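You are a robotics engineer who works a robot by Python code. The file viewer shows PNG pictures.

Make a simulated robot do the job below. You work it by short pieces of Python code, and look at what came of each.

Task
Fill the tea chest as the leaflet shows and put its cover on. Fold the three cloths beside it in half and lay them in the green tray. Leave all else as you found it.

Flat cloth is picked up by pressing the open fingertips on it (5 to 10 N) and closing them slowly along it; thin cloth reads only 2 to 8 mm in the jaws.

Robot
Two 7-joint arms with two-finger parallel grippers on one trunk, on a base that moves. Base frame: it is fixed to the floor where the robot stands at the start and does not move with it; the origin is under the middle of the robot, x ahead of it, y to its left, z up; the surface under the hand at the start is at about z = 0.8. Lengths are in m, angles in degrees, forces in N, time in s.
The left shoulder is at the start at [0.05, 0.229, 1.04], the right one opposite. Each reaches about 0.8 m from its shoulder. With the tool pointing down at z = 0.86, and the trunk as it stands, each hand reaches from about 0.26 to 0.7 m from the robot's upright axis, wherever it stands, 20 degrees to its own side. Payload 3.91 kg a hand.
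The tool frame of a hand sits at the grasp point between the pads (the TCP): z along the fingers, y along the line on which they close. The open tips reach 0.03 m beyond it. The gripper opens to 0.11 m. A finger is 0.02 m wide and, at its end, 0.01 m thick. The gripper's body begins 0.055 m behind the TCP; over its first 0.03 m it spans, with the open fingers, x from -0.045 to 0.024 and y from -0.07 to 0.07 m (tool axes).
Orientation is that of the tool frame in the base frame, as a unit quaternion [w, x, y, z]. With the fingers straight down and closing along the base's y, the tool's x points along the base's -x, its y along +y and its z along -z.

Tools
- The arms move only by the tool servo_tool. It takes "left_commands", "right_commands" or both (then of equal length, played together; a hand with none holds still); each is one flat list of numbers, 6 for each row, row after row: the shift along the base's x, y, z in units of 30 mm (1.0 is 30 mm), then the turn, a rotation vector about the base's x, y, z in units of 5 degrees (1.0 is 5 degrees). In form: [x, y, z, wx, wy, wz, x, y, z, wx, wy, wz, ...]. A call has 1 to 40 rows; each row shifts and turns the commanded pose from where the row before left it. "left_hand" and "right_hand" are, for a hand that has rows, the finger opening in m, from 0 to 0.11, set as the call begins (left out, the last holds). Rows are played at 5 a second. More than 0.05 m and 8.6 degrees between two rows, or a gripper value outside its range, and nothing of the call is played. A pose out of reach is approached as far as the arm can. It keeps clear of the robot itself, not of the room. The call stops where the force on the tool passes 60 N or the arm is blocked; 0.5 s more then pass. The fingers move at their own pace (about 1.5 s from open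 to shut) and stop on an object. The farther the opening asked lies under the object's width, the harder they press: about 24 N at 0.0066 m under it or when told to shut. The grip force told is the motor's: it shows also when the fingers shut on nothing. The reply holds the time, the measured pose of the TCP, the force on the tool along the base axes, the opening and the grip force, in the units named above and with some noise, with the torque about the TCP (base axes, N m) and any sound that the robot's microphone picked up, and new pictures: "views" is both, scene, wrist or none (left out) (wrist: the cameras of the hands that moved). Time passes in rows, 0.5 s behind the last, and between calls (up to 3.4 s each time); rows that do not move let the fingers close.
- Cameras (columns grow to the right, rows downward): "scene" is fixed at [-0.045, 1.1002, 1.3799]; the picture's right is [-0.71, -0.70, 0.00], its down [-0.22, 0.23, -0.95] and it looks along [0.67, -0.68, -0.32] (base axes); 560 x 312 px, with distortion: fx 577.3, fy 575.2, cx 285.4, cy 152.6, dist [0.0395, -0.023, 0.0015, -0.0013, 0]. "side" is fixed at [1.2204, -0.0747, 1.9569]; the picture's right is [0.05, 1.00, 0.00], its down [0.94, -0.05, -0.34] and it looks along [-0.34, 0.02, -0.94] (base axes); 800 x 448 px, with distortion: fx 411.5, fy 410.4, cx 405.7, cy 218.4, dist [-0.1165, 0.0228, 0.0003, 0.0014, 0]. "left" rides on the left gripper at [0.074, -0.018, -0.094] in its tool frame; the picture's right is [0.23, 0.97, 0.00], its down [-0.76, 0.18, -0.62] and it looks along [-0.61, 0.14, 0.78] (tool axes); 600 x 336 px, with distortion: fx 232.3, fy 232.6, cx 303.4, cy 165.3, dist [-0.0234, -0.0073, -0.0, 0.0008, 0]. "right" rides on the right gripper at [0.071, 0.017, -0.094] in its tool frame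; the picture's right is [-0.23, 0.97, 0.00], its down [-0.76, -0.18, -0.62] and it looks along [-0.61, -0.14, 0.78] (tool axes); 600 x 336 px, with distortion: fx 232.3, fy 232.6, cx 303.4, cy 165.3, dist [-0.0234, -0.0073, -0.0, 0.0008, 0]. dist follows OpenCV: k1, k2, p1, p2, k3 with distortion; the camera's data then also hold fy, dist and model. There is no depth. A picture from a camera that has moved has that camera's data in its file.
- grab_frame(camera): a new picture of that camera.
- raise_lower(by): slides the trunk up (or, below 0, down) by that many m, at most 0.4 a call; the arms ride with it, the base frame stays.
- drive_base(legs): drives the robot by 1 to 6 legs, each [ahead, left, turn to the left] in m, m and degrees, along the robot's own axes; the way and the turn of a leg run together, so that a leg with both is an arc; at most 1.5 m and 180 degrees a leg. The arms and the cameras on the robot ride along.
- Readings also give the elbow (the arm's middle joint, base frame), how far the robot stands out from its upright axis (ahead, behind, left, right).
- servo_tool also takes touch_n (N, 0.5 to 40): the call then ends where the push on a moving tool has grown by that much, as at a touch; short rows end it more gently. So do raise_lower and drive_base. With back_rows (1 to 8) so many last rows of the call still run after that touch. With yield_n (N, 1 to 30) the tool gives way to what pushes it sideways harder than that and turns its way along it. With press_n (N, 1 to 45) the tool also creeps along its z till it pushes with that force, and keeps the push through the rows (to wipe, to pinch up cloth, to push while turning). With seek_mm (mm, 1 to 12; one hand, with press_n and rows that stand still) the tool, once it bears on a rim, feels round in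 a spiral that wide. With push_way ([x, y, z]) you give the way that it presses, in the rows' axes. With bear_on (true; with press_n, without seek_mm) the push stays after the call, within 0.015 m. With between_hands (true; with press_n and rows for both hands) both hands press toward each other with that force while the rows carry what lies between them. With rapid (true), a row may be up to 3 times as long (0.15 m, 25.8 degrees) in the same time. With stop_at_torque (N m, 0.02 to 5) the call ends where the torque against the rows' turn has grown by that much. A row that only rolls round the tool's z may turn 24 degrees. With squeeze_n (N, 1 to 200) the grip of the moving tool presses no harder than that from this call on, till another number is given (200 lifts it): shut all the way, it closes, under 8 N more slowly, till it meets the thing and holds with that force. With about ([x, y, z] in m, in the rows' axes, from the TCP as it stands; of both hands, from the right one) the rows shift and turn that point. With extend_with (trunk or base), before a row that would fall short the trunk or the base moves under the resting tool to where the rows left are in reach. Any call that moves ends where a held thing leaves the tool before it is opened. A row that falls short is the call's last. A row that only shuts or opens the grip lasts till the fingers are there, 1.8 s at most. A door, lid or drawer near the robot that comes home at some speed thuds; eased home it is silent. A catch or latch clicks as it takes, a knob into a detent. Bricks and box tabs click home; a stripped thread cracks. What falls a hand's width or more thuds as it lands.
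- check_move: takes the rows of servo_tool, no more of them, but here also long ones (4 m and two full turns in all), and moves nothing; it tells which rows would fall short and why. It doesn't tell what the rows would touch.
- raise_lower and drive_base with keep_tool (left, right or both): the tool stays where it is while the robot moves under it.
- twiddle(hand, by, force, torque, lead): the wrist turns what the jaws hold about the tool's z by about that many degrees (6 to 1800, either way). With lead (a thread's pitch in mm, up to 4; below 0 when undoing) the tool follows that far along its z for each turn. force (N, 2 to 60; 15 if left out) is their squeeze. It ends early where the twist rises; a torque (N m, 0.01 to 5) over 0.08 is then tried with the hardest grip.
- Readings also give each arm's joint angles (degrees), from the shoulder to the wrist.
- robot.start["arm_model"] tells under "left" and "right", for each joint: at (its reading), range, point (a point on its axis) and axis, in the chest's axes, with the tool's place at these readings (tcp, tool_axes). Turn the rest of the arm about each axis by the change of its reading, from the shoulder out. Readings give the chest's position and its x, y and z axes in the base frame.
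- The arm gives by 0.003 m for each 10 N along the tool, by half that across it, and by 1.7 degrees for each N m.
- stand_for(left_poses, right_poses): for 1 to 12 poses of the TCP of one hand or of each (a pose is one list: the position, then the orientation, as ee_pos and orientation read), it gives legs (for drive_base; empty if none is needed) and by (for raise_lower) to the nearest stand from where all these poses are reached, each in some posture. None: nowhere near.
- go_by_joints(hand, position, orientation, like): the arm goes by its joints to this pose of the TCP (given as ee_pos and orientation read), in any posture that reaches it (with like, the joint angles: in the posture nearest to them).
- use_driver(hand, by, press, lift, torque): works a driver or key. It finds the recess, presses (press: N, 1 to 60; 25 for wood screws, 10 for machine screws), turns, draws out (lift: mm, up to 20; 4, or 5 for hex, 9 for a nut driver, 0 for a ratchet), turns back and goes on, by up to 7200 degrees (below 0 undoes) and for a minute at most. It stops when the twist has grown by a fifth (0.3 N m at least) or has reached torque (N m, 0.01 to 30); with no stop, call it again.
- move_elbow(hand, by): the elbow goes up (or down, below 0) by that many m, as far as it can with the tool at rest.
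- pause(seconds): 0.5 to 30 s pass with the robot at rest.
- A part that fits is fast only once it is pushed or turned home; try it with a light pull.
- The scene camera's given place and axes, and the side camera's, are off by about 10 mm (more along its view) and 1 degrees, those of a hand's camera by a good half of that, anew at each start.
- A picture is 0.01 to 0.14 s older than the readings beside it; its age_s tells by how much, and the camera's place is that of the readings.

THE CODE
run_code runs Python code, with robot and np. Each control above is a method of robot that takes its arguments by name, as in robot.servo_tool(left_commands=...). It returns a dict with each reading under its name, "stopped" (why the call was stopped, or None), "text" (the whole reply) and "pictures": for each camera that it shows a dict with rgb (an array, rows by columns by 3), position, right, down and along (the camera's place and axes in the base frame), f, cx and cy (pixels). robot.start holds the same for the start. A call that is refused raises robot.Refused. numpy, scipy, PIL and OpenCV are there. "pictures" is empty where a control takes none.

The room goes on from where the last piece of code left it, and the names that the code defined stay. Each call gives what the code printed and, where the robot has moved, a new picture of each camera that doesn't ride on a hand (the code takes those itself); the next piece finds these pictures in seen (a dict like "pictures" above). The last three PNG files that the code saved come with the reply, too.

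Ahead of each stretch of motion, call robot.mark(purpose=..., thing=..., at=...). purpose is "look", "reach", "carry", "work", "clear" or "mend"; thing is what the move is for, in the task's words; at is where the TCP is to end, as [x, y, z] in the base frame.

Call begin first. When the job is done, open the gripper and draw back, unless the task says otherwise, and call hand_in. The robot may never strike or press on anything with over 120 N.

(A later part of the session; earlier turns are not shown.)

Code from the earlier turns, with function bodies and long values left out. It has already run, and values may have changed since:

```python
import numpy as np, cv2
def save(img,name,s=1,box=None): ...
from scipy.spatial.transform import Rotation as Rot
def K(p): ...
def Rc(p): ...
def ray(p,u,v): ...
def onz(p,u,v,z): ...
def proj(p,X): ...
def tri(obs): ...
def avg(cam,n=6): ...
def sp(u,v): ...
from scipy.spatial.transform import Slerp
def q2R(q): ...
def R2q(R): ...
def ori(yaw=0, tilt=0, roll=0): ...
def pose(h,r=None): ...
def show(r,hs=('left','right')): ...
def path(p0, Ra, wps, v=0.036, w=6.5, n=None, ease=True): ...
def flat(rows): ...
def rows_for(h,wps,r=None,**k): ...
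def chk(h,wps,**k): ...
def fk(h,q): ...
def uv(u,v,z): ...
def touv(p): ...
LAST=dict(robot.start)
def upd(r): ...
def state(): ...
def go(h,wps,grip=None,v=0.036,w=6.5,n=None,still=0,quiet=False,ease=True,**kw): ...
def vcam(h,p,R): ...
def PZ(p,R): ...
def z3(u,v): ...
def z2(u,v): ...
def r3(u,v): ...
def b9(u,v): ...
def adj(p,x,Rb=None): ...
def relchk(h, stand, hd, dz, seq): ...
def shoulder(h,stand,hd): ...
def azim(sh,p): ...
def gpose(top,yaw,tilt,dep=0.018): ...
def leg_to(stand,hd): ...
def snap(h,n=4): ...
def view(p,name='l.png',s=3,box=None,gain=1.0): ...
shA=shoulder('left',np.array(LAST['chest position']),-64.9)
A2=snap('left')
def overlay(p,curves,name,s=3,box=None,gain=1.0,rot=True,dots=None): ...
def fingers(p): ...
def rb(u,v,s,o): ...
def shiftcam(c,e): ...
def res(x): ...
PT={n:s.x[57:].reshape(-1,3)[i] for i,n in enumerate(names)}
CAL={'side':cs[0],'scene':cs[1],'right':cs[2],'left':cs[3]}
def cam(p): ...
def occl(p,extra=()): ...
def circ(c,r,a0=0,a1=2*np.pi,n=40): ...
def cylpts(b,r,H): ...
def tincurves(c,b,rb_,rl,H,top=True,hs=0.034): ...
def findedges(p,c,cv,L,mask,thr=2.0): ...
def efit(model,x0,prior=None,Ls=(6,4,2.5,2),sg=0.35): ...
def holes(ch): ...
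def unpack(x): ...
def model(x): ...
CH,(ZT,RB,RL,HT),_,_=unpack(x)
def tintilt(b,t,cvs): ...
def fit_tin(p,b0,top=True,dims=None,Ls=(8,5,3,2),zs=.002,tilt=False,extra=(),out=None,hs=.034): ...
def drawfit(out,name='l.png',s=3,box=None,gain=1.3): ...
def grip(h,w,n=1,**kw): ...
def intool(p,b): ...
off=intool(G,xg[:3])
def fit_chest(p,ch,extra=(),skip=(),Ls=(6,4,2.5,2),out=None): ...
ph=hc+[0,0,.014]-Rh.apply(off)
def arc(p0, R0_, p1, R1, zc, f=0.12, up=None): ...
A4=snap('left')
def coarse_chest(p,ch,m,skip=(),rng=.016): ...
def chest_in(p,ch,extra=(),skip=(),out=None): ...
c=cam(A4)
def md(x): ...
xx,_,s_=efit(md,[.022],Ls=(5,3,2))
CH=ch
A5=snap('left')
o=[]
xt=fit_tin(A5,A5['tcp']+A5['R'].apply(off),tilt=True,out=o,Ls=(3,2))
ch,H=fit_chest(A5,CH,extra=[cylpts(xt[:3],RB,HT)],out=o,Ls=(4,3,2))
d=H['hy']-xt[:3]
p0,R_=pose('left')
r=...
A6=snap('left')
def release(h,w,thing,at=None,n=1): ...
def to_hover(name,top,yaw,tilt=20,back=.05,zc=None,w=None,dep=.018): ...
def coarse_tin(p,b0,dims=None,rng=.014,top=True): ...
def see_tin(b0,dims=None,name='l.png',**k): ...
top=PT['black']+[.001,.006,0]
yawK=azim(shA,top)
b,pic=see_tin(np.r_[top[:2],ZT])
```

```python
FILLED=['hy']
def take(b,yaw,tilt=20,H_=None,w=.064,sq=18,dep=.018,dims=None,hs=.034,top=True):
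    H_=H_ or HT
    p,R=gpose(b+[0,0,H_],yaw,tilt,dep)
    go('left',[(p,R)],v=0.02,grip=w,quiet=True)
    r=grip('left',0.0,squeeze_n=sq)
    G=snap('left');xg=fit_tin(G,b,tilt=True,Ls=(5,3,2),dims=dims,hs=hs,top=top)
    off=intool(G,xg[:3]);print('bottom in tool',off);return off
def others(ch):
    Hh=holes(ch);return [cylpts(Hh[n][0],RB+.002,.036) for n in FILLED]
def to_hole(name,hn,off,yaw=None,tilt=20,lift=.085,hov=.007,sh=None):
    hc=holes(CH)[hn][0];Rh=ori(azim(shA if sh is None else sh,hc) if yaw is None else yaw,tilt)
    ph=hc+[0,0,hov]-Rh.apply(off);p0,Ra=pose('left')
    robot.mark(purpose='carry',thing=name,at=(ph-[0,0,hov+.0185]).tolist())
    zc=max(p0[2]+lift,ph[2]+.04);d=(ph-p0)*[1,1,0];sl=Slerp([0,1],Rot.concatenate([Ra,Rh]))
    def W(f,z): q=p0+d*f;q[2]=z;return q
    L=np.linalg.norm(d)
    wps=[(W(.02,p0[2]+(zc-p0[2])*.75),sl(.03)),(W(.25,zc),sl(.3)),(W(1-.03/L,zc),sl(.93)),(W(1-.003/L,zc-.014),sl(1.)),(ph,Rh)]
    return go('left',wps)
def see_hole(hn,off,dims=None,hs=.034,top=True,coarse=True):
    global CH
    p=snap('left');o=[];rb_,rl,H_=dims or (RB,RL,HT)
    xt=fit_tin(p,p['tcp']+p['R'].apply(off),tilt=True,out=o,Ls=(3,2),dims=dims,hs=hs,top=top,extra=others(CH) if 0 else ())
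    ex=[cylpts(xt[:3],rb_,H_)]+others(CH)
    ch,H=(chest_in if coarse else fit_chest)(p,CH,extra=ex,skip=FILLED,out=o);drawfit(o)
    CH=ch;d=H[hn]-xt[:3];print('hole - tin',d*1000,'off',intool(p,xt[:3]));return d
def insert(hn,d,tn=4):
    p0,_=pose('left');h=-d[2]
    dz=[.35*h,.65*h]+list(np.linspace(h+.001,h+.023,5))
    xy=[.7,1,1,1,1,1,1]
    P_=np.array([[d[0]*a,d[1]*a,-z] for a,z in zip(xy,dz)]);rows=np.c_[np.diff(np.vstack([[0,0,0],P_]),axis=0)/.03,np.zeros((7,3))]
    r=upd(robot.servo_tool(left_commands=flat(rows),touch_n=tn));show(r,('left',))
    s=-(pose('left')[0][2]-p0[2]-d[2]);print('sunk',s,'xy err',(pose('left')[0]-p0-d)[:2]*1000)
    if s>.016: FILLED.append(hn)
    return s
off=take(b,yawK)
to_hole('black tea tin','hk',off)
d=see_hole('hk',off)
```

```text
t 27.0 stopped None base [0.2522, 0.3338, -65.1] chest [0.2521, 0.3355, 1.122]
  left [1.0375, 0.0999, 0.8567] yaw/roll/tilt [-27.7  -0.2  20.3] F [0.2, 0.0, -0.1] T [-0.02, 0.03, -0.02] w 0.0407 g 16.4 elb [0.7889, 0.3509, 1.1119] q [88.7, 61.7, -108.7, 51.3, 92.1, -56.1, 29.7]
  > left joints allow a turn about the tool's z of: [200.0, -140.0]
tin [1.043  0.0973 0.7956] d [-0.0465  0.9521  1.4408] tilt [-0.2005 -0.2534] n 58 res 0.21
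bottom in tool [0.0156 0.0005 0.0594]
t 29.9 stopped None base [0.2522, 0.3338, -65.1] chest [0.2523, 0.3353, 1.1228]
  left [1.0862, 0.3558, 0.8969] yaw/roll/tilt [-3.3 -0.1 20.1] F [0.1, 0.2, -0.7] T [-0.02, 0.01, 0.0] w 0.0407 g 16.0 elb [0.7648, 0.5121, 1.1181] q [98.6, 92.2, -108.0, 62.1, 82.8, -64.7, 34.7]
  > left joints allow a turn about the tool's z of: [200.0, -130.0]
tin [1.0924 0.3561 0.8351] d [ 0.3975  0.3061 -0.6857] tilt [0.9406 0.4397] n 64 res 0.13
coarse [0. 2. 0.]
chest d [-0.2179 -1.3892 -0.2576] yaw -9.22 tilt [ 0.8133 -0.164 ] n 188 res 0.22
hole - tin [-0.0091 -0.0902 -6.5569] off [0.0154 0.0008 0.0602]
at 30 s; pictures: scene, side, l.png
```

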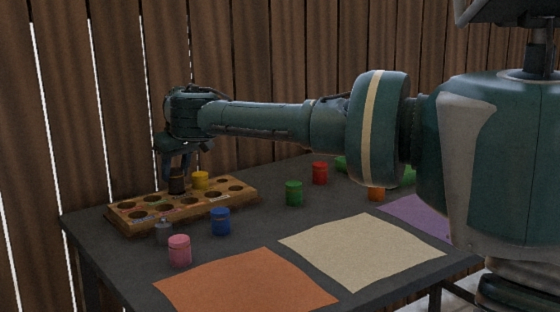

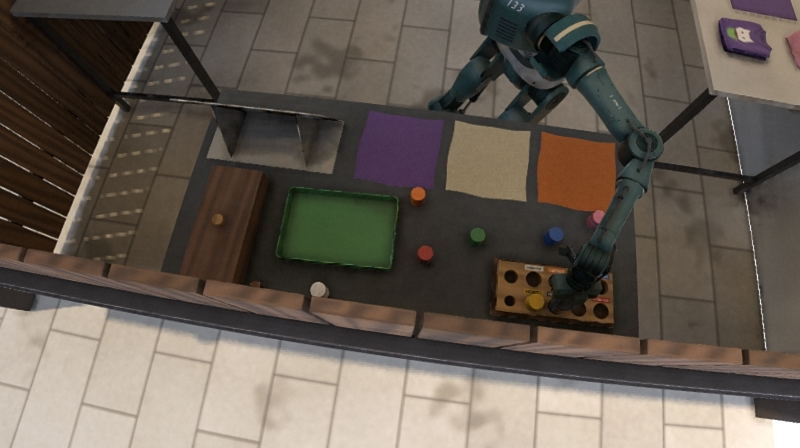

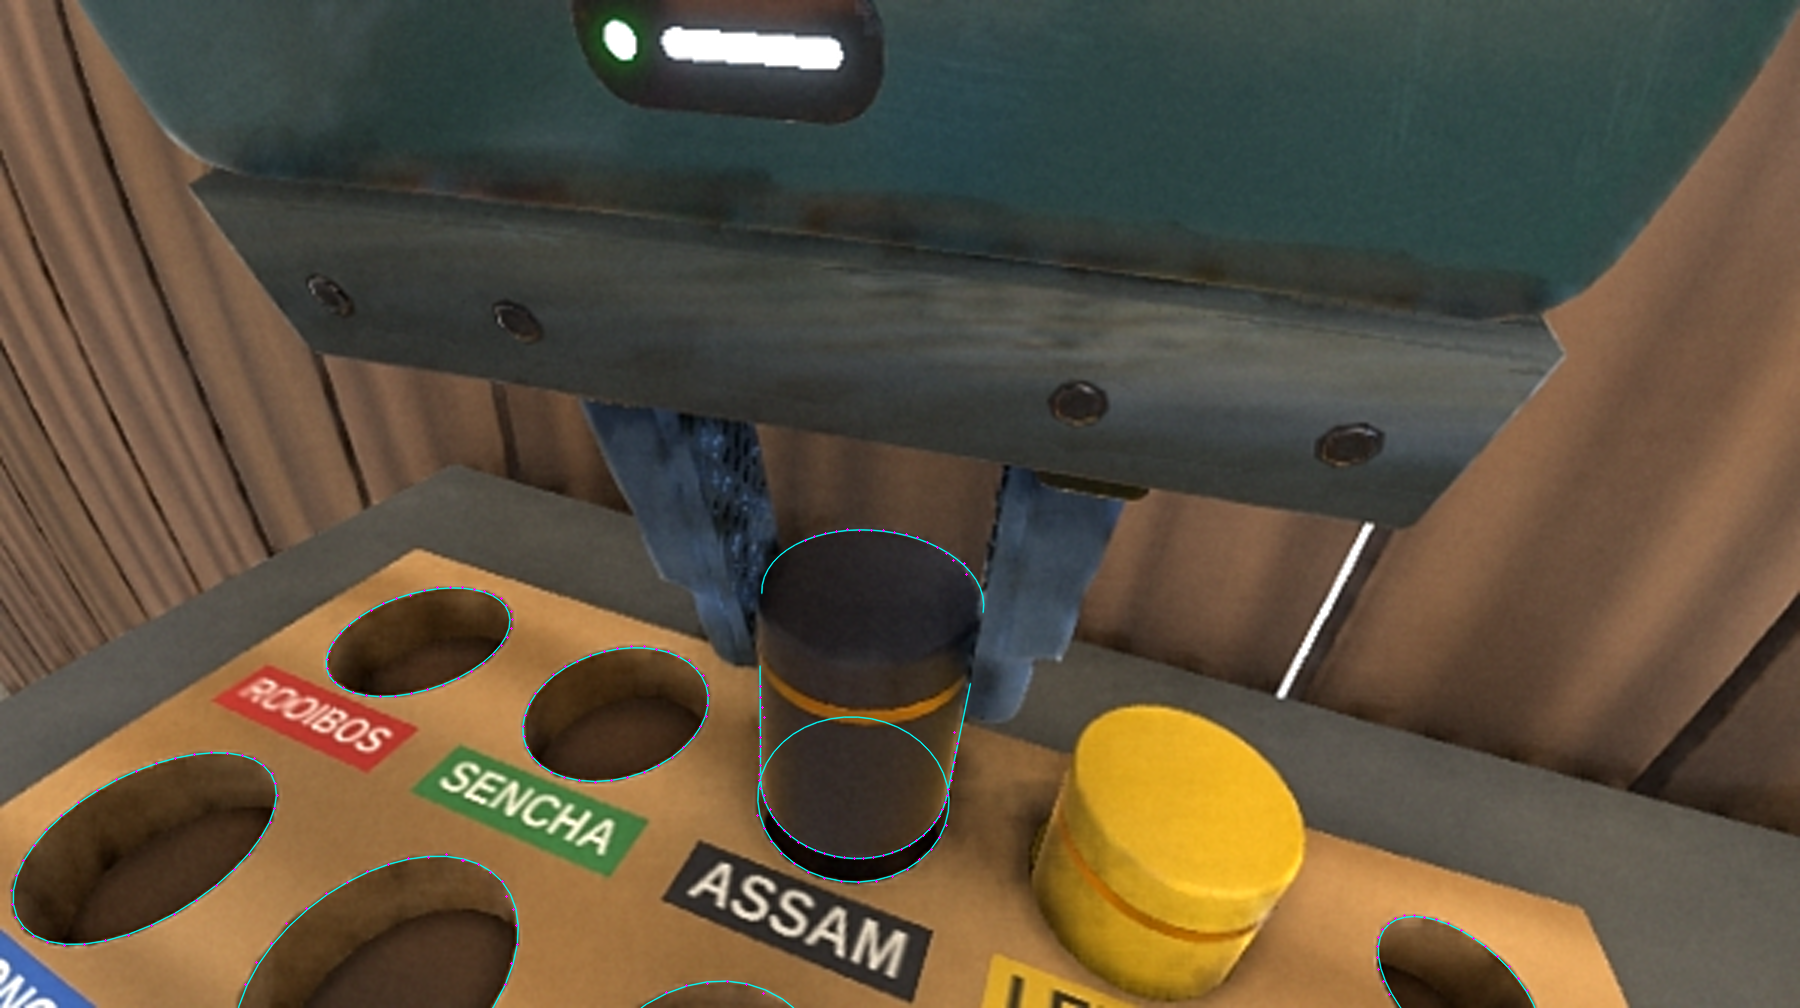

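```python
s_=insert('hk',d)
if s_>.016:
    release('left',.053,'black tea tin')
    top=np.array([.8855,.1505,.8465]);yawG=azim(shA,top)
    to_hover('green tea tin',top,yawG,zc=.925)
    b,pic=see_tin(np.r_[top[:2],ZT])
```

```text
t 32.1 stopped stopped in row 7 (left hand): the force on the tool changed by as much as was asked; the commanded pose now lies on the row's line, as far along as the tool got base [0.2522, 0.3338, -65.1] chest [0.2522, 0.3352, 1.1227]
  left [1.0871, 0.3559, 0.8716] yaw/roll/tilt [-3.3 -0.1 20.1] F [0.1, 0.0, 0.4] T [0.0, 0.02, -0.01] w 0.0407 g 16.4 elb [0.768, 0.506, 1.1171] q [94.9, 90.9, -110.3, 60.7, 86.0, -59.6, 35.0]
  > left joints allow a turn about the tool's z of: [200.0, -130.0]
  > stopped in row 7 (left hand): the force on the tool changed by as much as was asked; the commanded pose now lies on the row's line, as far along as the tool got
sunk 0.018743092606223533 xy err [0.9091 0.1902]
t 32.6 stopped None base [0.2522, 0.3338, -65.1] chest [0.2523, 0.3353, 1.1228]
  left [1.0863, 0.3548, 0.8716] yaw/roll/tilt [-3.3 -0.1 20.1] F [0.3, 0.1, -0.2] T [0.0, 0.03, 0.0] w 0.0526 g 0.1 elb [0.768, 0.506, 1.1171] q [94.9, 91.0, -110.3, 61.0, 85.8, -59.7, 35.3]
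  > left joints allow a turn about the tool's z of: [200.0, -130.0]
t 35.5 stopped None base [0.2522, 0.3338, -65.1] chest [0.2522, 0.3353, 1.1228]
  left [0.8647, 0.1632, 0.9034] yaw/roll/tilt [-29.8   0.3  20.1] F [0.4, 0.3, -0.1] T [-0.03, 0.05, -0.02] w 0.0526 g 0.1 elb [0.7739, 0.4909, 1.1201] q [90.6, 88.1, -98.2, 110.2, 69.7, -72.8, 61.1]
  > left joints allow a turn about the tool's z of: [230.0, -110.0]
coarse [3. 1. 0.]
tin [0.8878 0.1519 0.7952] d [-0.7498  0.4106  0.4327] tilt [ 0.0005 -0.0002] n 84 res 0.15
at 35 s; pictures: scene, side, l.png
```

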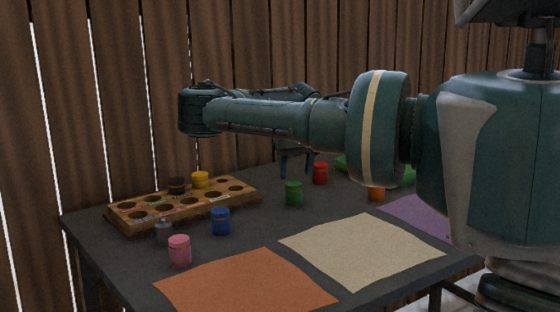

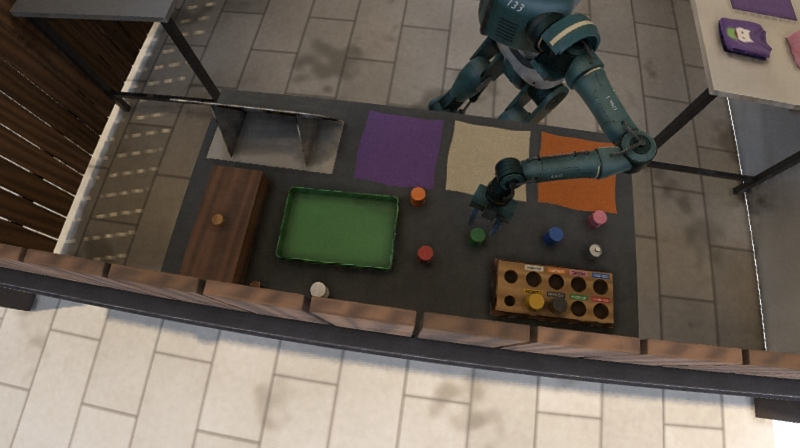

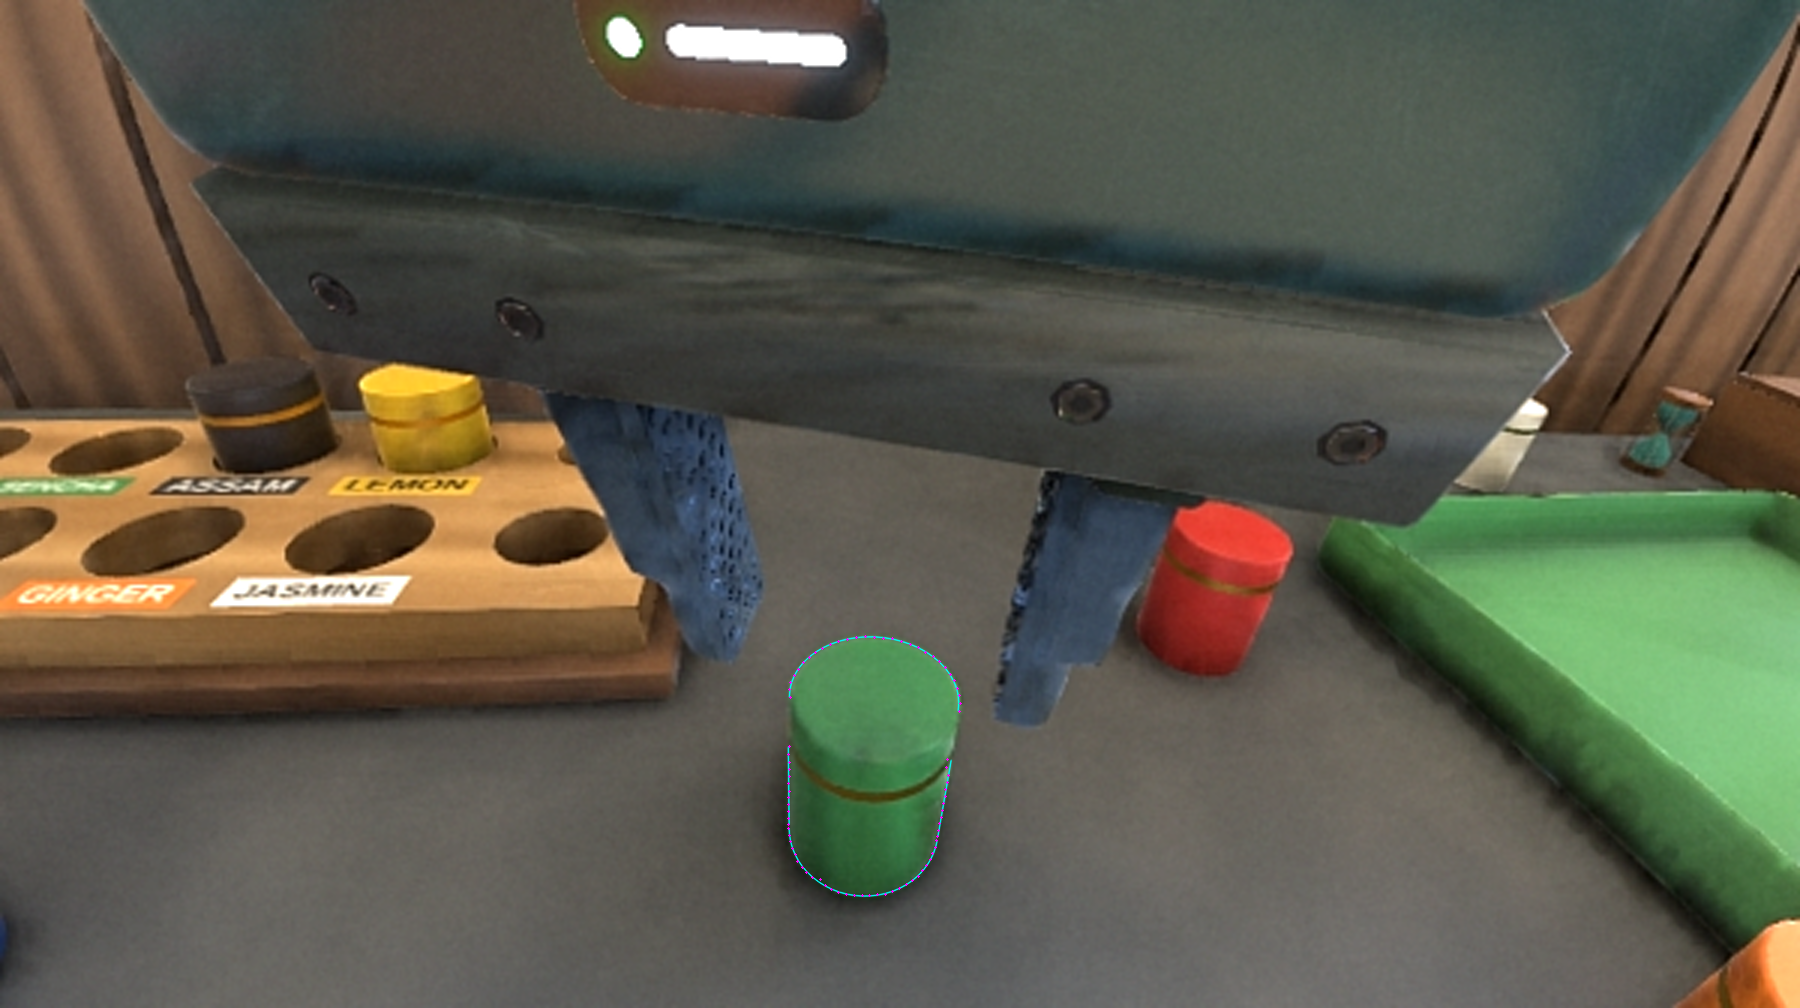

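```python
off=take(b,yawG)
to_hole('green tea tin','hg',off)
d=see_hole('hg',off)
```

```text
t 38.3 stopped None base [0.2522, 0.3338, -65.1] chest [0.2522, 0.3353, 1.1228]
  left [0.8818, 0.1555, 0.858] yaw/roll/tilt [-30.5  -0.2  19.9] F [0.2, 0.1, -0.1] T [-0.01, 0.04, -0.01] w 0.0407 g 16.3 elb [0.7792, 0.4751, 1.1149] q [85.3, 84.9, -100.7, 103.8, 68.1, -64.1, 60.3]
  > left joints allow a turn about the tool's z of: [230.0, -110.0]
tin [0.8877 0.1524 0.7956] d [-0.0171  0.5019  0.3524] tilt [0.0174 0.2586] n 64 res 0.09
bottom in tool [0.0149 0.0006 0.061 ]
t 40.1 stopped stopped in row 7 (left hand): the held thing left the tool; the commanded pose is now the measured one base [0.2521, 0.3338, -65.1] chest [0.2522, 0.3352, 1.1228]
  left [0.9633, 0.2552, 0.9431] yaw/roll/tilt [-16.5  -0.3  19.9] F [0.4, 0.2, -0.2] T [-0.03, 0.03, -0.01] w 0.0144 g 0.1 elb [0.7531, 0.536, 1.123] q [89.7, 97.3, -90.0, 96.6, 75.2, -76.3, 49.6]
  > left joints allow a turn about the tool's z of: [220.0, -120.0]
  > stopped in row 7 (left hand): the held thing left the tool; the commanded pose is now the measured one
tin [0.9691 0.2532 0.8825] d [-0.7005 -0.336   1.79  ] tilt [-1.9612  1.8942] n 39 res 0.59
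coarse [ 0. -2.  4.]
chest d [-0.1054 -0.2582 -1.3923] yaw -9.6 tilt [ 0.3952 -0.2831] n 234 res 0.1
hole - tin [133.7269 163.3296 -50.7405] off [0.0149 0.     0.0591]
at 40 s; pictures: scene, side, l.png
```

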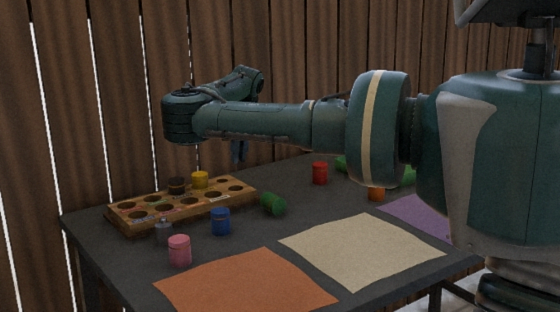

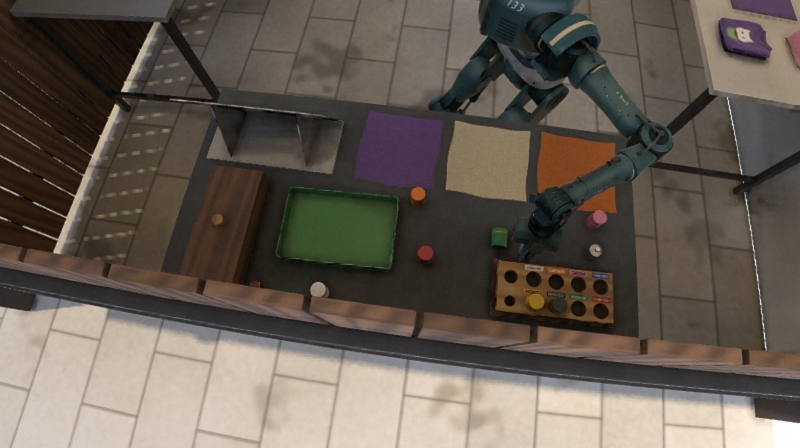

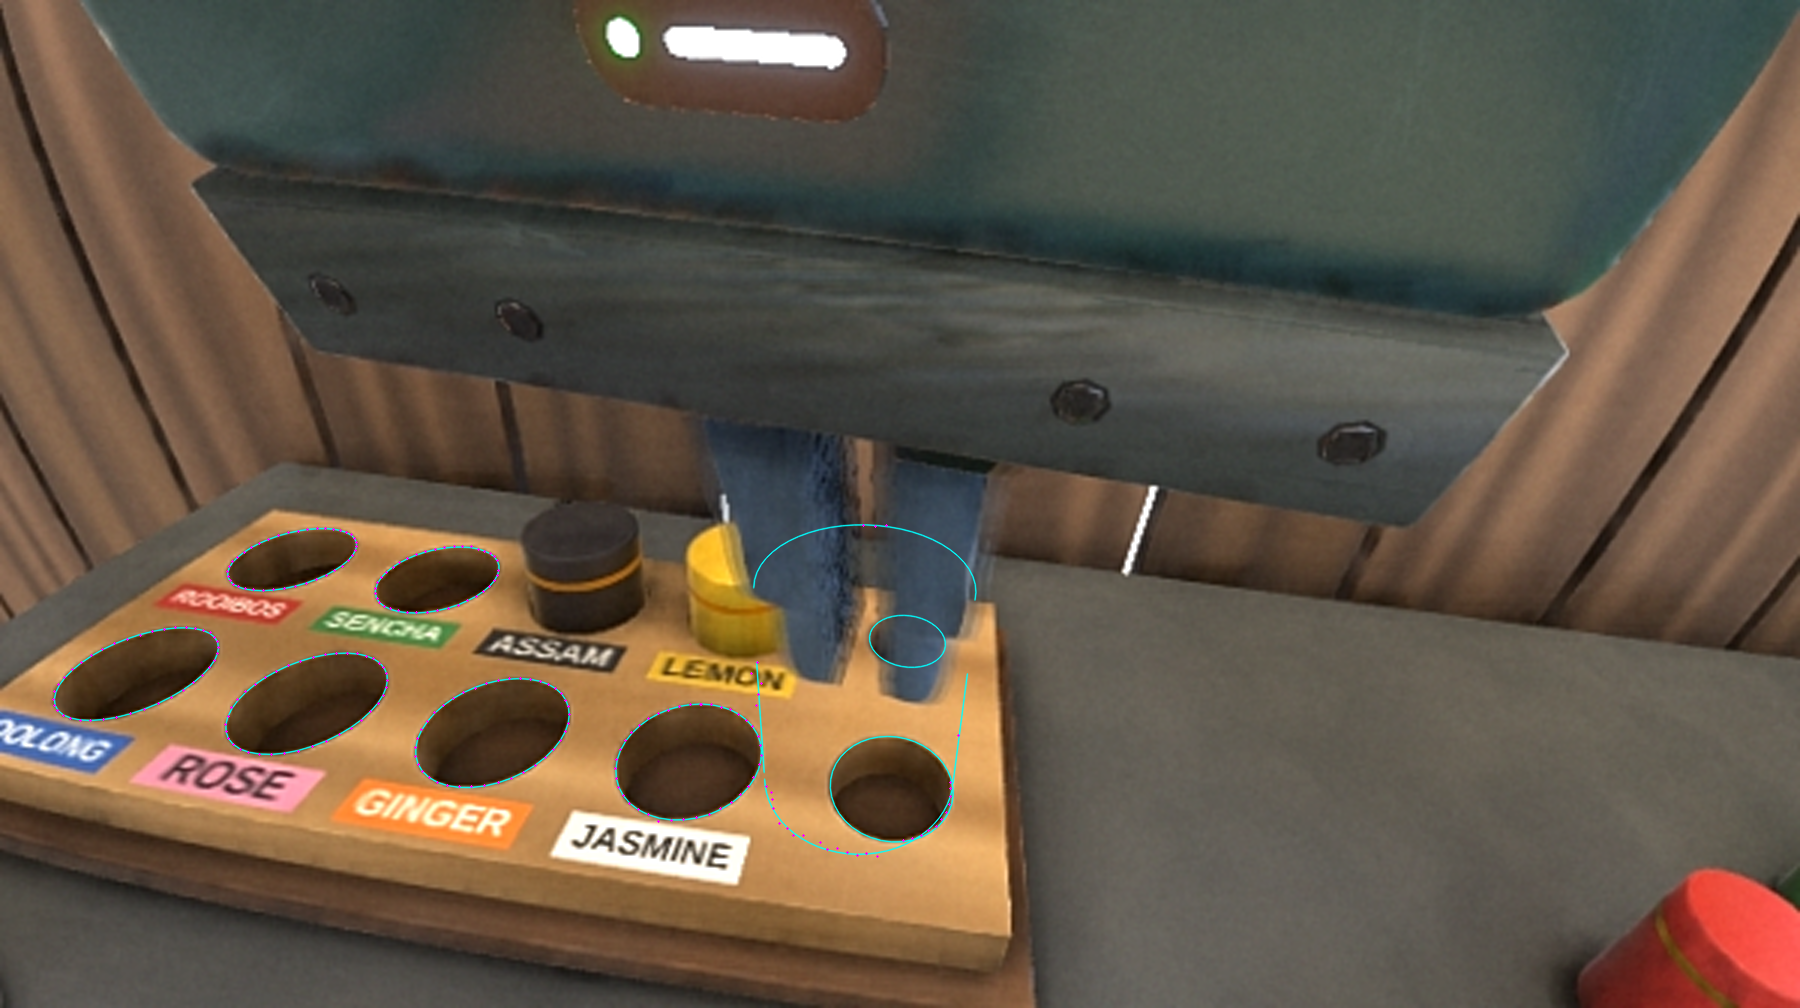

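```python
a=robot.grab_frame(camera='side')['pictures']['side']
S2=avg('side',10);C2=avg('scene',10)
save(np.clip(np.hstack([a['rgb'][205:275,460:540],S2['rgb'][205:275,460:540],seen['side']['rgb'][205:275,460:540]])*1.8,0,255).astype(np.uint8),'a.png',7)
save(np.clip(C2['rgb']*1.8,0,255).astype(np.uint8),'s.png',10,(230,165,340,235))
print(r['text'] if 0 else LAST['text'])
```

```text
clock: 40.1
left_ee_pos: [0.9633, 0.2552, 0.9431]
left_orientation: [0.171, 0.141, 0.975, -0.027]
left_force: [0.4, 0.2, -0.2]
left_wrist_torque: [-0.03, 0.03, -0.01]
left_width: 0.0144
left_finger_force: 0.1
left_joint angles: [89.7, 97.3, -90.0, 96.6, 75.2, -76.3, 49.6]
left_elbow: [0.7531, 0.536, 1.123]
right_ee_pos: [0.0335, -0.1701, 1.1402]
right_orientation: [0.254, 0.567, 0.761, -0.188]
right_force: [-0.2, -0.4, 0.1]
right_wrist_torque: [0.06, -0.03, 0.03]
right_width: 0.11
right_finger_force: 0.1
right_joint angles: [116.5, 93.8, -77.0, 126.2, -92.0, 94.6, -141.0]
right_elbow: [-0.217, 0.0639, 1.1259]
left joints allow a turn about the tool's z of: [220.0, -120.0]
trunk travel left (down, up): [-0.343, 0.16]
robot x, y, heading: [0.2521, 0.3338, -65.1]
stands out: [0.42, 0.3, 0.65, 0.6]
chest position: [0.2522, 0.3352, 1.1228]
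chest axes: [[0.4239, -0.9057, 0.0], [0.9057, 0.4239, 0.0001], [-0.0001, -0.0001, 1.0]]
stopped in row 7 (left hand): the held thing left the tool; the commanded pose is now the measured one
at 40 s; pictures: a.png, s.png
```

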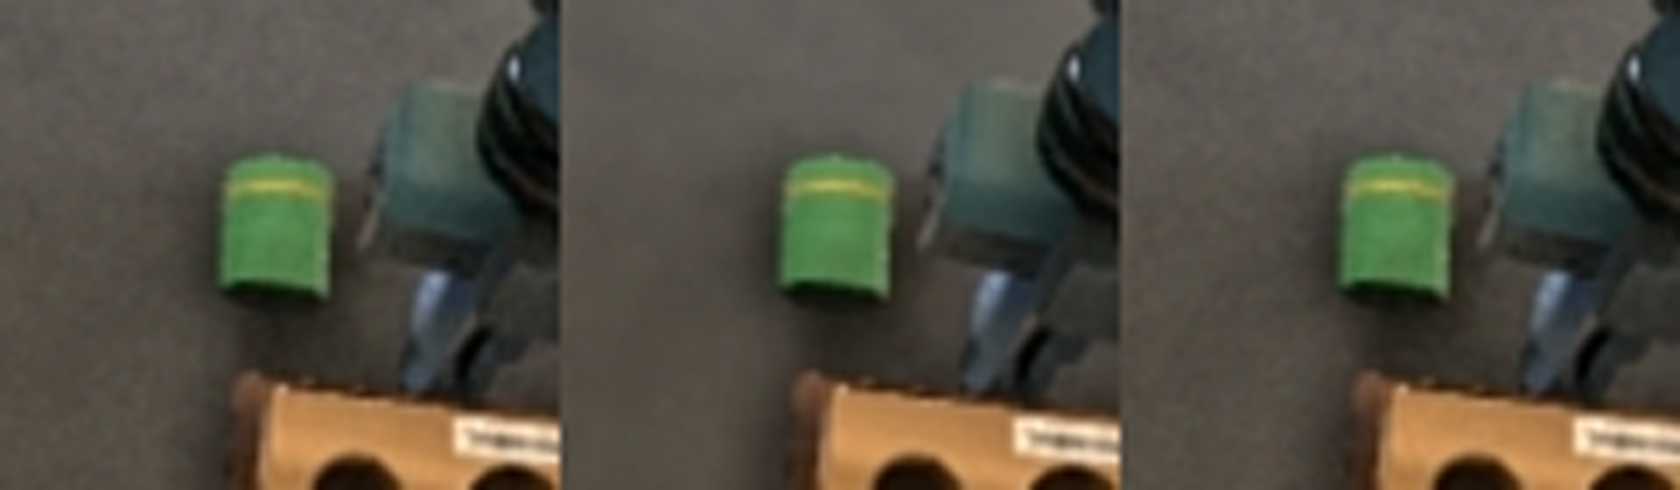

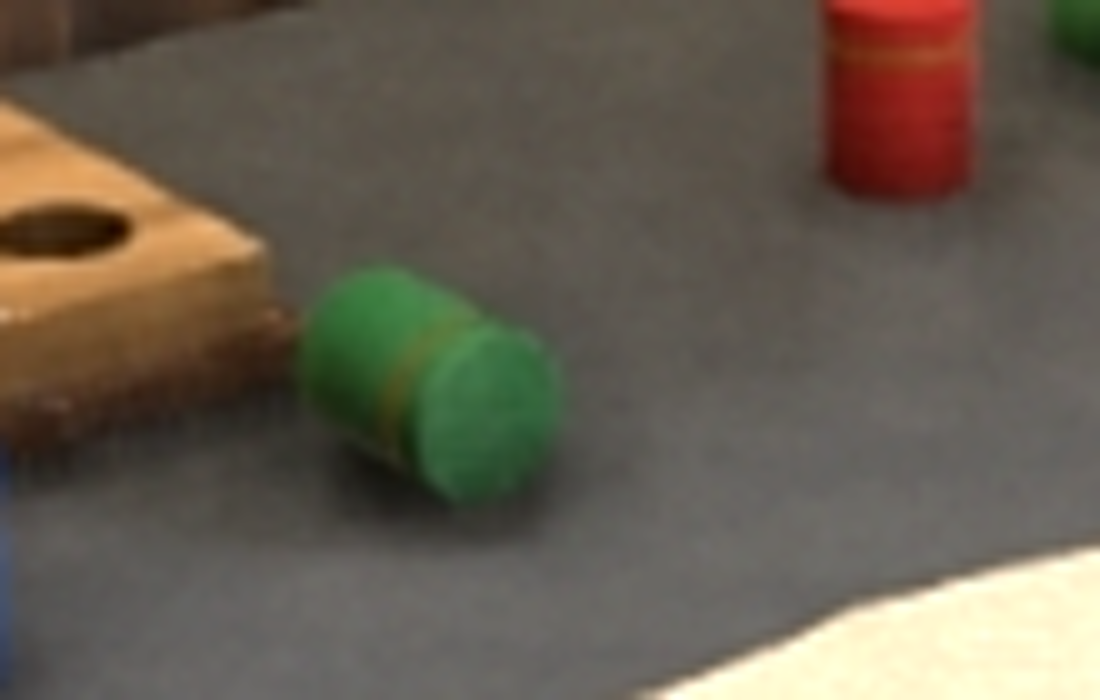

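```python
c=cam(A2)
for a in [(1055,665),(1135,680),(1160,660),(1195,583),(1255,578),(1310,490),(1428,322),(444,532),(385,525),(320,410),(262,382),(82,80)]:
    d=A2['R'].inv().apply(ray(c,*rb(*a,5,(140,110))));o=intool(A2,c['position']);q=o+d*(.0095-o[0])/d[0];print(a,'thick',round(abs(q[1])-.0375,4),'z',round(q[2],4))
SS=adj(S2,CAL['side']);SC=adj(C2,CAL['scene'])
def a7(u,v): return (460+(u-560+.5)/7-.5,205+(v+.5)/7-.5)
lid=onz(SC,230+488.5/10-.5,165+412.5/10-.5,ZT+.021);print('lid centre (scene)',lid)
e1=onz(SS,*a7(780,292),ZT+.021);e2=onz(SS,*a7(888,297),ZT+.021);l1=onz(SS,*a7(784,178),ZT+.021);l2=onz(SS,*a7(893,180),ZT+.021)
bot=(e1+e2)/2;ld=(l1+l2)/2;print(bot,ld,np.degrees(np.arctan2(*(bot-ld)[1::-1])),np.degrees(np.arctan2(*(bot-lid)[1::-1])))
azT=np.degrees(np.arctan2(*(bot-ld)[1::-1]));ax=(bot-ld)/np.linalg.norm(bot-ld);lidc=bot-ax*HT
def lying_pose(lidc,az,tau=55,dep=.023):
    # same grip as an upright tin at tilt 90-tau
    p,R=gpose([0,0,0],0,90-tau,dep)
    Q=Rot.from_euler('z',az+180,degrees=True)*Rot.from_euler('y',90,degrees=True)
    return lidc+Q.apply(p),Q*R,Q
pL,RL_,Q=lying_pose(lidc,azT);print(pL,RL_.as_matrix(),Q.apply([0,0,1]))
p0,Ra=pose('left')
phL=pL-RL_.apply([0,0,.035])+[0,0,.03]
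def rollpath(Ra,Rb,sign,n=4):
    # swing of the tool's z plus a roll about it in the given sense
    za,zb=Ra.apply([0,0,1]),Rb.apply([0,0,1]);k=np.cross(za,zb);an=np.arctan2(np.linalg.norm(k),za@zb);k=k/np.linalg.norm(k)
    rl=((Rot.from_rotvec(k*an)*Ra).inv()*Rb).as_rotvec()[2]
    if np.sign(rl)!=sign: rl+=sign*2*np.pi
    return lambda f,g=None:Rot.from_rotvec(k*an*f)*Ra*Rot.from_rotvec([0,0,rl*(f if g is None else g)])
f=rollpath(Ra,RL_,+1)
wps=[(p0+(phL-p0)*.3+[0,0,.035],f(.3)),(p0+(phL-p0)*.7+[0,0,.045],f(.7)),(phL,RL_)]
chk('left',wps+[(pL,RL_)],w=7.6)
```

```text
(1055, 665) thick 0.0003 z 0.0299
(1135, 680) thick 0.0092 z 0.0294
(1160, 660) thick 0.0104 z 0.0231
(1195, 583) thick 0.0093 z 0.0049
(1255, 578) thick 0.0141 z 0.0018
(1310, 490) thick 0.0137 z -0.0143
(1428, 322) thick 0.014 z -0.0369
(444, 532) thick -0.0004 z 0.0291
(385, 525) thick 0.008 z 0.0308
(320, 410) thick 0.0082 z 0.0053
(262, 382) thick 0.0139 z 0.0019
(82, 80) thick 0.0141 z -0.0395
lid centre (scene) [0.8639 0.2201 0.8158]
[0.9152 0.2114 0.8158] [0.8654 0.219  0.8158] -8.680699067439928 -9.679401945789984
[0.8625 0.2194 0.8249] [[ 0.567  -0.1509  0.8098]
 [-0.0866 -0.9885 -0.1236]
 [ 0.8192 -0.     -0.5736]] [-0.9885  0.1509  0.    ]
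27 every row is in reach
at 40 s; pictures: scene, side
```

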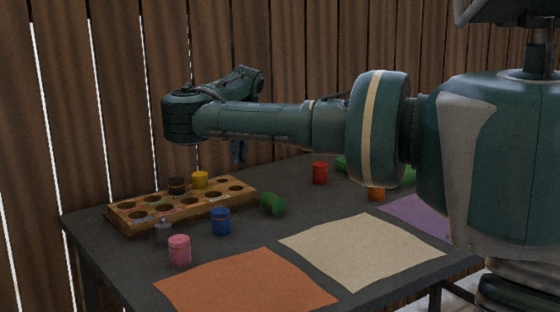

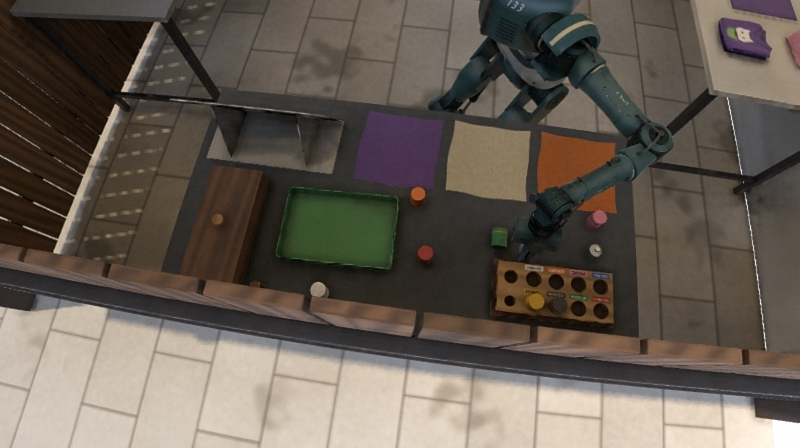

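```python
pL,RL_,Q=lying_pose(lidc,azT,dep=.021)
phL=pL-RL_.apply([0,0,.035])+[0,0,.025]
wps=[(p0+(phL-p0)*.3+[0,0,.02],f(.33)),(p0+(phL-p0)*.7+[0,0,.03],f(.75)),(phL,RL_)]
robot.mark(purpose='mend',thing='green tea tin',at=pL.tolist())
r=go('left',wps,grip=.07,w=7.8)
B1=snap('left');view(B1,gain=1.2)
```

```text
t 45.8 stopped None base [0.2522, 0.3338, -65.1] chest [0.2522, 0.3354, 1.1221]
  left [0.8315, 0.2239, 0.8711] yaw/roll/tilt [171.3  -0.2 -55.1] F [0.5, 0.3, -0.3] T [-0.01, 0.01, -0.03] w 0.0705 g 0.0 elb [0.769, 0.5019, 1.11] q [62.0, 89.6, -96.1, 133.0, 12.7, -87.8, -62.1]
  > left joints allow a turn about the tool's z of: [110.0, -230.0]
at 46 s; pictures: scene, side, l.png
```

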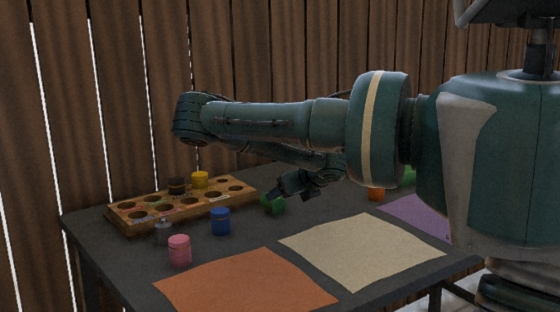

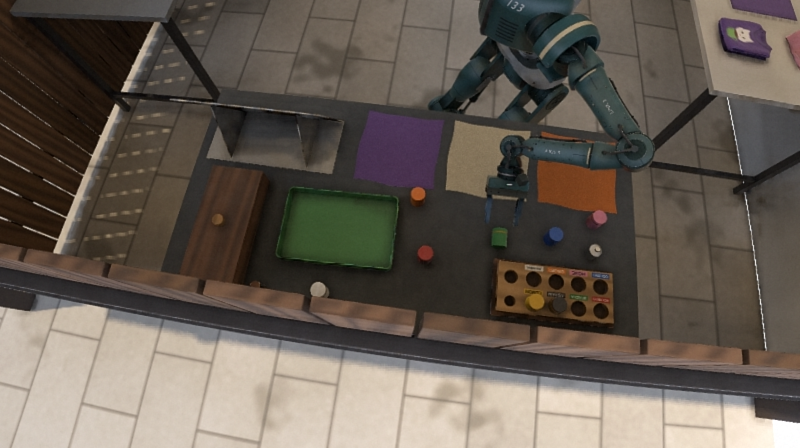

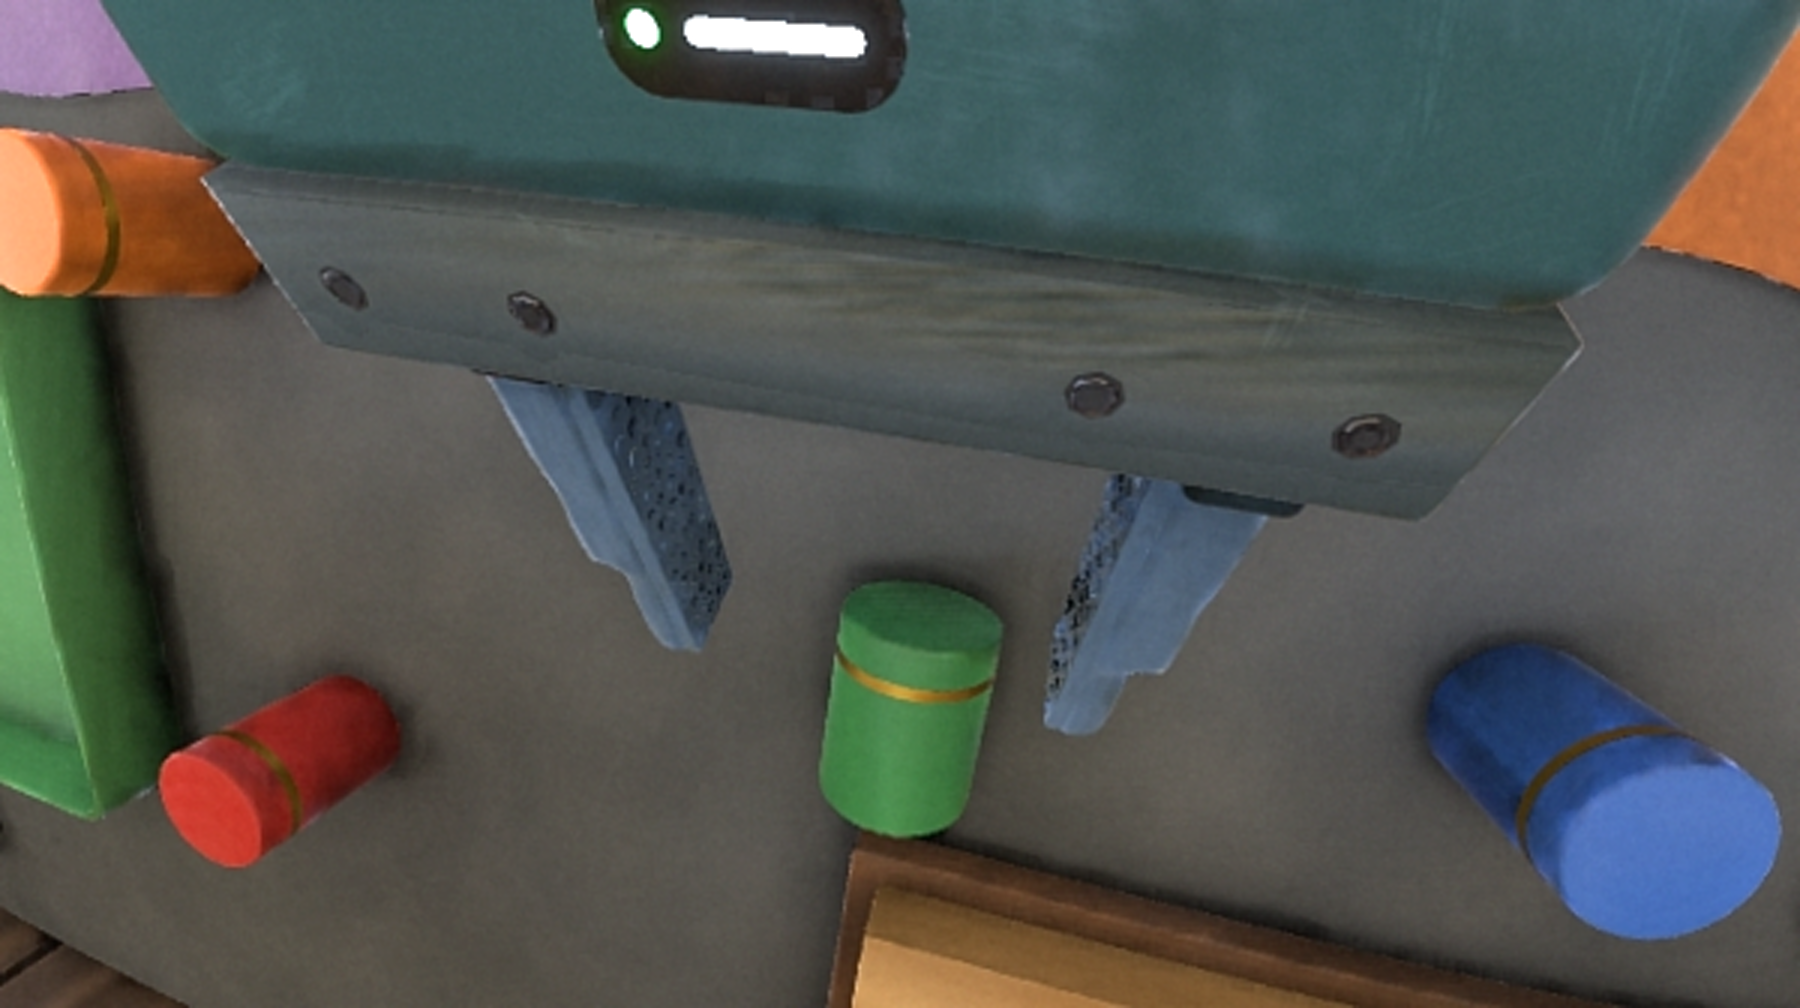

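```python
def xf(p,Q):
    q=dict(p);Qi=Q.inv()
    for k in('position','right','down','along','tcp'): q[k]=Qi.apply(p[k])
    q['R']=Qi*p['R'];return q
lidc=onz(cam(B1),*r3(921,617),ZT+.021);print(lidc)
q=xf(B1,Q);b0=Q.inv().apply(lidc)-[0,0,HT];o=[]
xl=fit_tin(q,b0,tilt=True,out=o,Ls=(6,4,3,2));drawfit(o)
axv=Q.apply(Rot.from_rotvec([xl[3],xl[4],0]).apply([0,0,1]));lidc=Q.apply(xl[:3])+axv*HT;azT=np.degrees(np.arctan2(-axv[1],-axv[0]));print(lidc,axv,azT)
```

```text
[0.865  0.2239 0.8158]
tin [-0.8153 -0.3511 -0.872 ] d [0.5108 0.789  0.9755] tilt [ 1.4111 -1.3984] n 84 res 0.1
[0.8641 0.2246 0.8165] [-0.9842  0.1752  0.0244] -10.092069316269564
at 46 s; pictures: l.png
```

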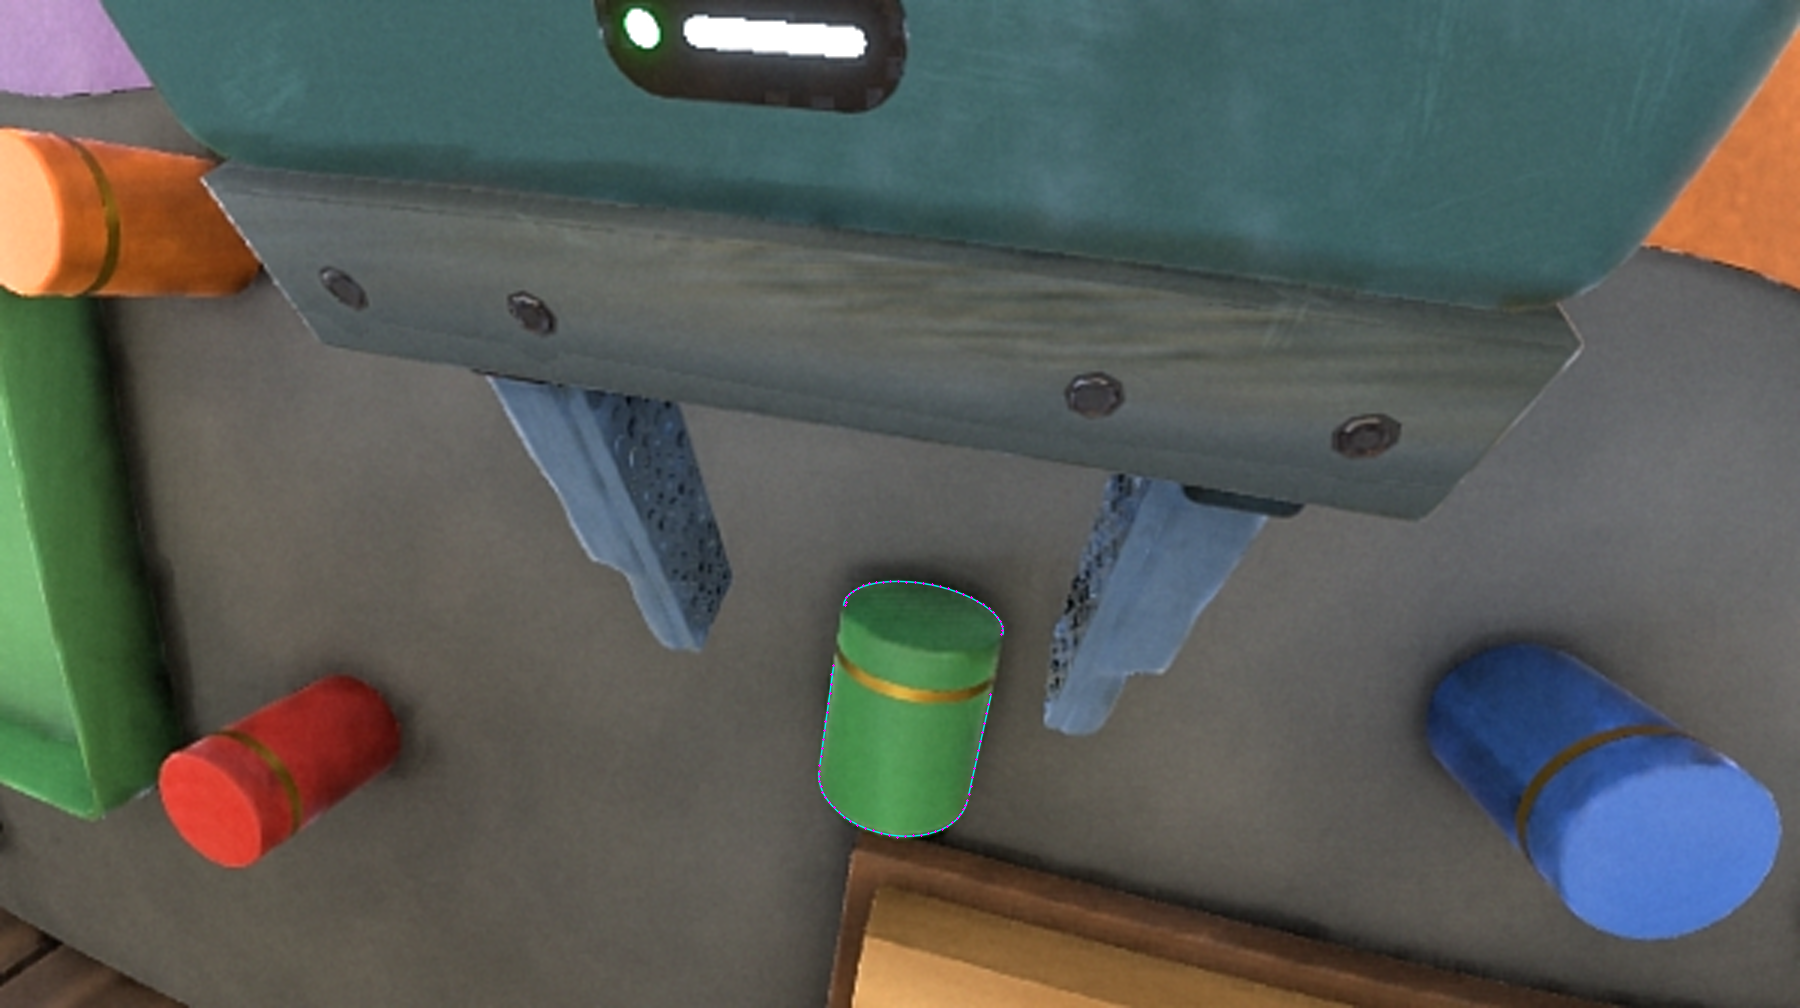

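```python
pL,RL_,Q=lying_pose(lidc,azT,dep=.021)
r=go('left',[(pL,RL_)],v=.016)
r=grip('left',0.0,squeeze_n=200)
B2=snap('left');q=xf(B2,Q);b0=Q.inv().apply(lidc)-[0,0,HT];o=[]
xl=fit_tin(q,b0,tilt=True,out=o,Ls=(6,4,3,2));drawfit(o)
off=intool(q,xl[:3]);print(off)
p0,Ra=pose('left');hc=holes(CH)['hg'][0];Rh=ori(azim(shA,hc),35);ph=hc+[0,0,.009]-Rh.apply(off)
f=rollpath(Ra,Rh,-1)
def W(fr,z): q=p0+(ph-p0)*fr;q[2]=z;return q
wps=[(W(0,p0[2]+.05),f(0.03,0.02)),(W(.12,.925),f(.25,.2)),(W(.5,.945),f(.6,.62)),(W(.9,.935),f(.95,.96)),(W(.99,.92),f(1)),(ph,Rh)]
print(ph);chk('left',wps,w=7.8)
```

```text
t 47.6 stopped None base [0.2521, 0.3338, -65.1] chest [0.2521, 0.3355, 1.1221]
  left [0.861, 0.225, 0.8256] yaw/roll/tilt [169.9   0.1 -54.9] F [0.6, 0.0, -0.2] T [0.01, 0.02, -0.02] w 0.0705 g 0.0 elb [0.7721, 0.4939, 1.102] q [57.7, 87.5, -98.6, 123.6, 7.7, -78.5, -58.6]
  > left joints allow a turn about the tool's z of: [110.0, -230.0]
t 48.8 stopped None base [0.2522, 0.3338, -65.1] chest [0.2522, 0.3355, 1.1221]
  left [0.8609, 0.2253, 0.8263] yaw/roll/tilt [170.    0.  -54.9] F [0.4, 0.3, -0.3] T [0.0, -0.01, -0.04] w 0.0407 g 24.3 elb [0.7721, 0.4939, 1.102] q [57.8, 87.5, -98.5, 123.6, 7.8, -78.6, -58.7]
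  > left joints allow a turn about the tool's z of: [110.0, -230.0]
tin [-0.8154 -0.3718 -0.8629] d [1.1829 0.7345 0.2605] tilt [ 0.2581 -1.7862] n 64 res 0.09
[0.0225 0.001  0.0511]
[1.0921 0.415  0.8949]
28 every row is in reach
at 49 s; pictures: scene, side, l.png
```

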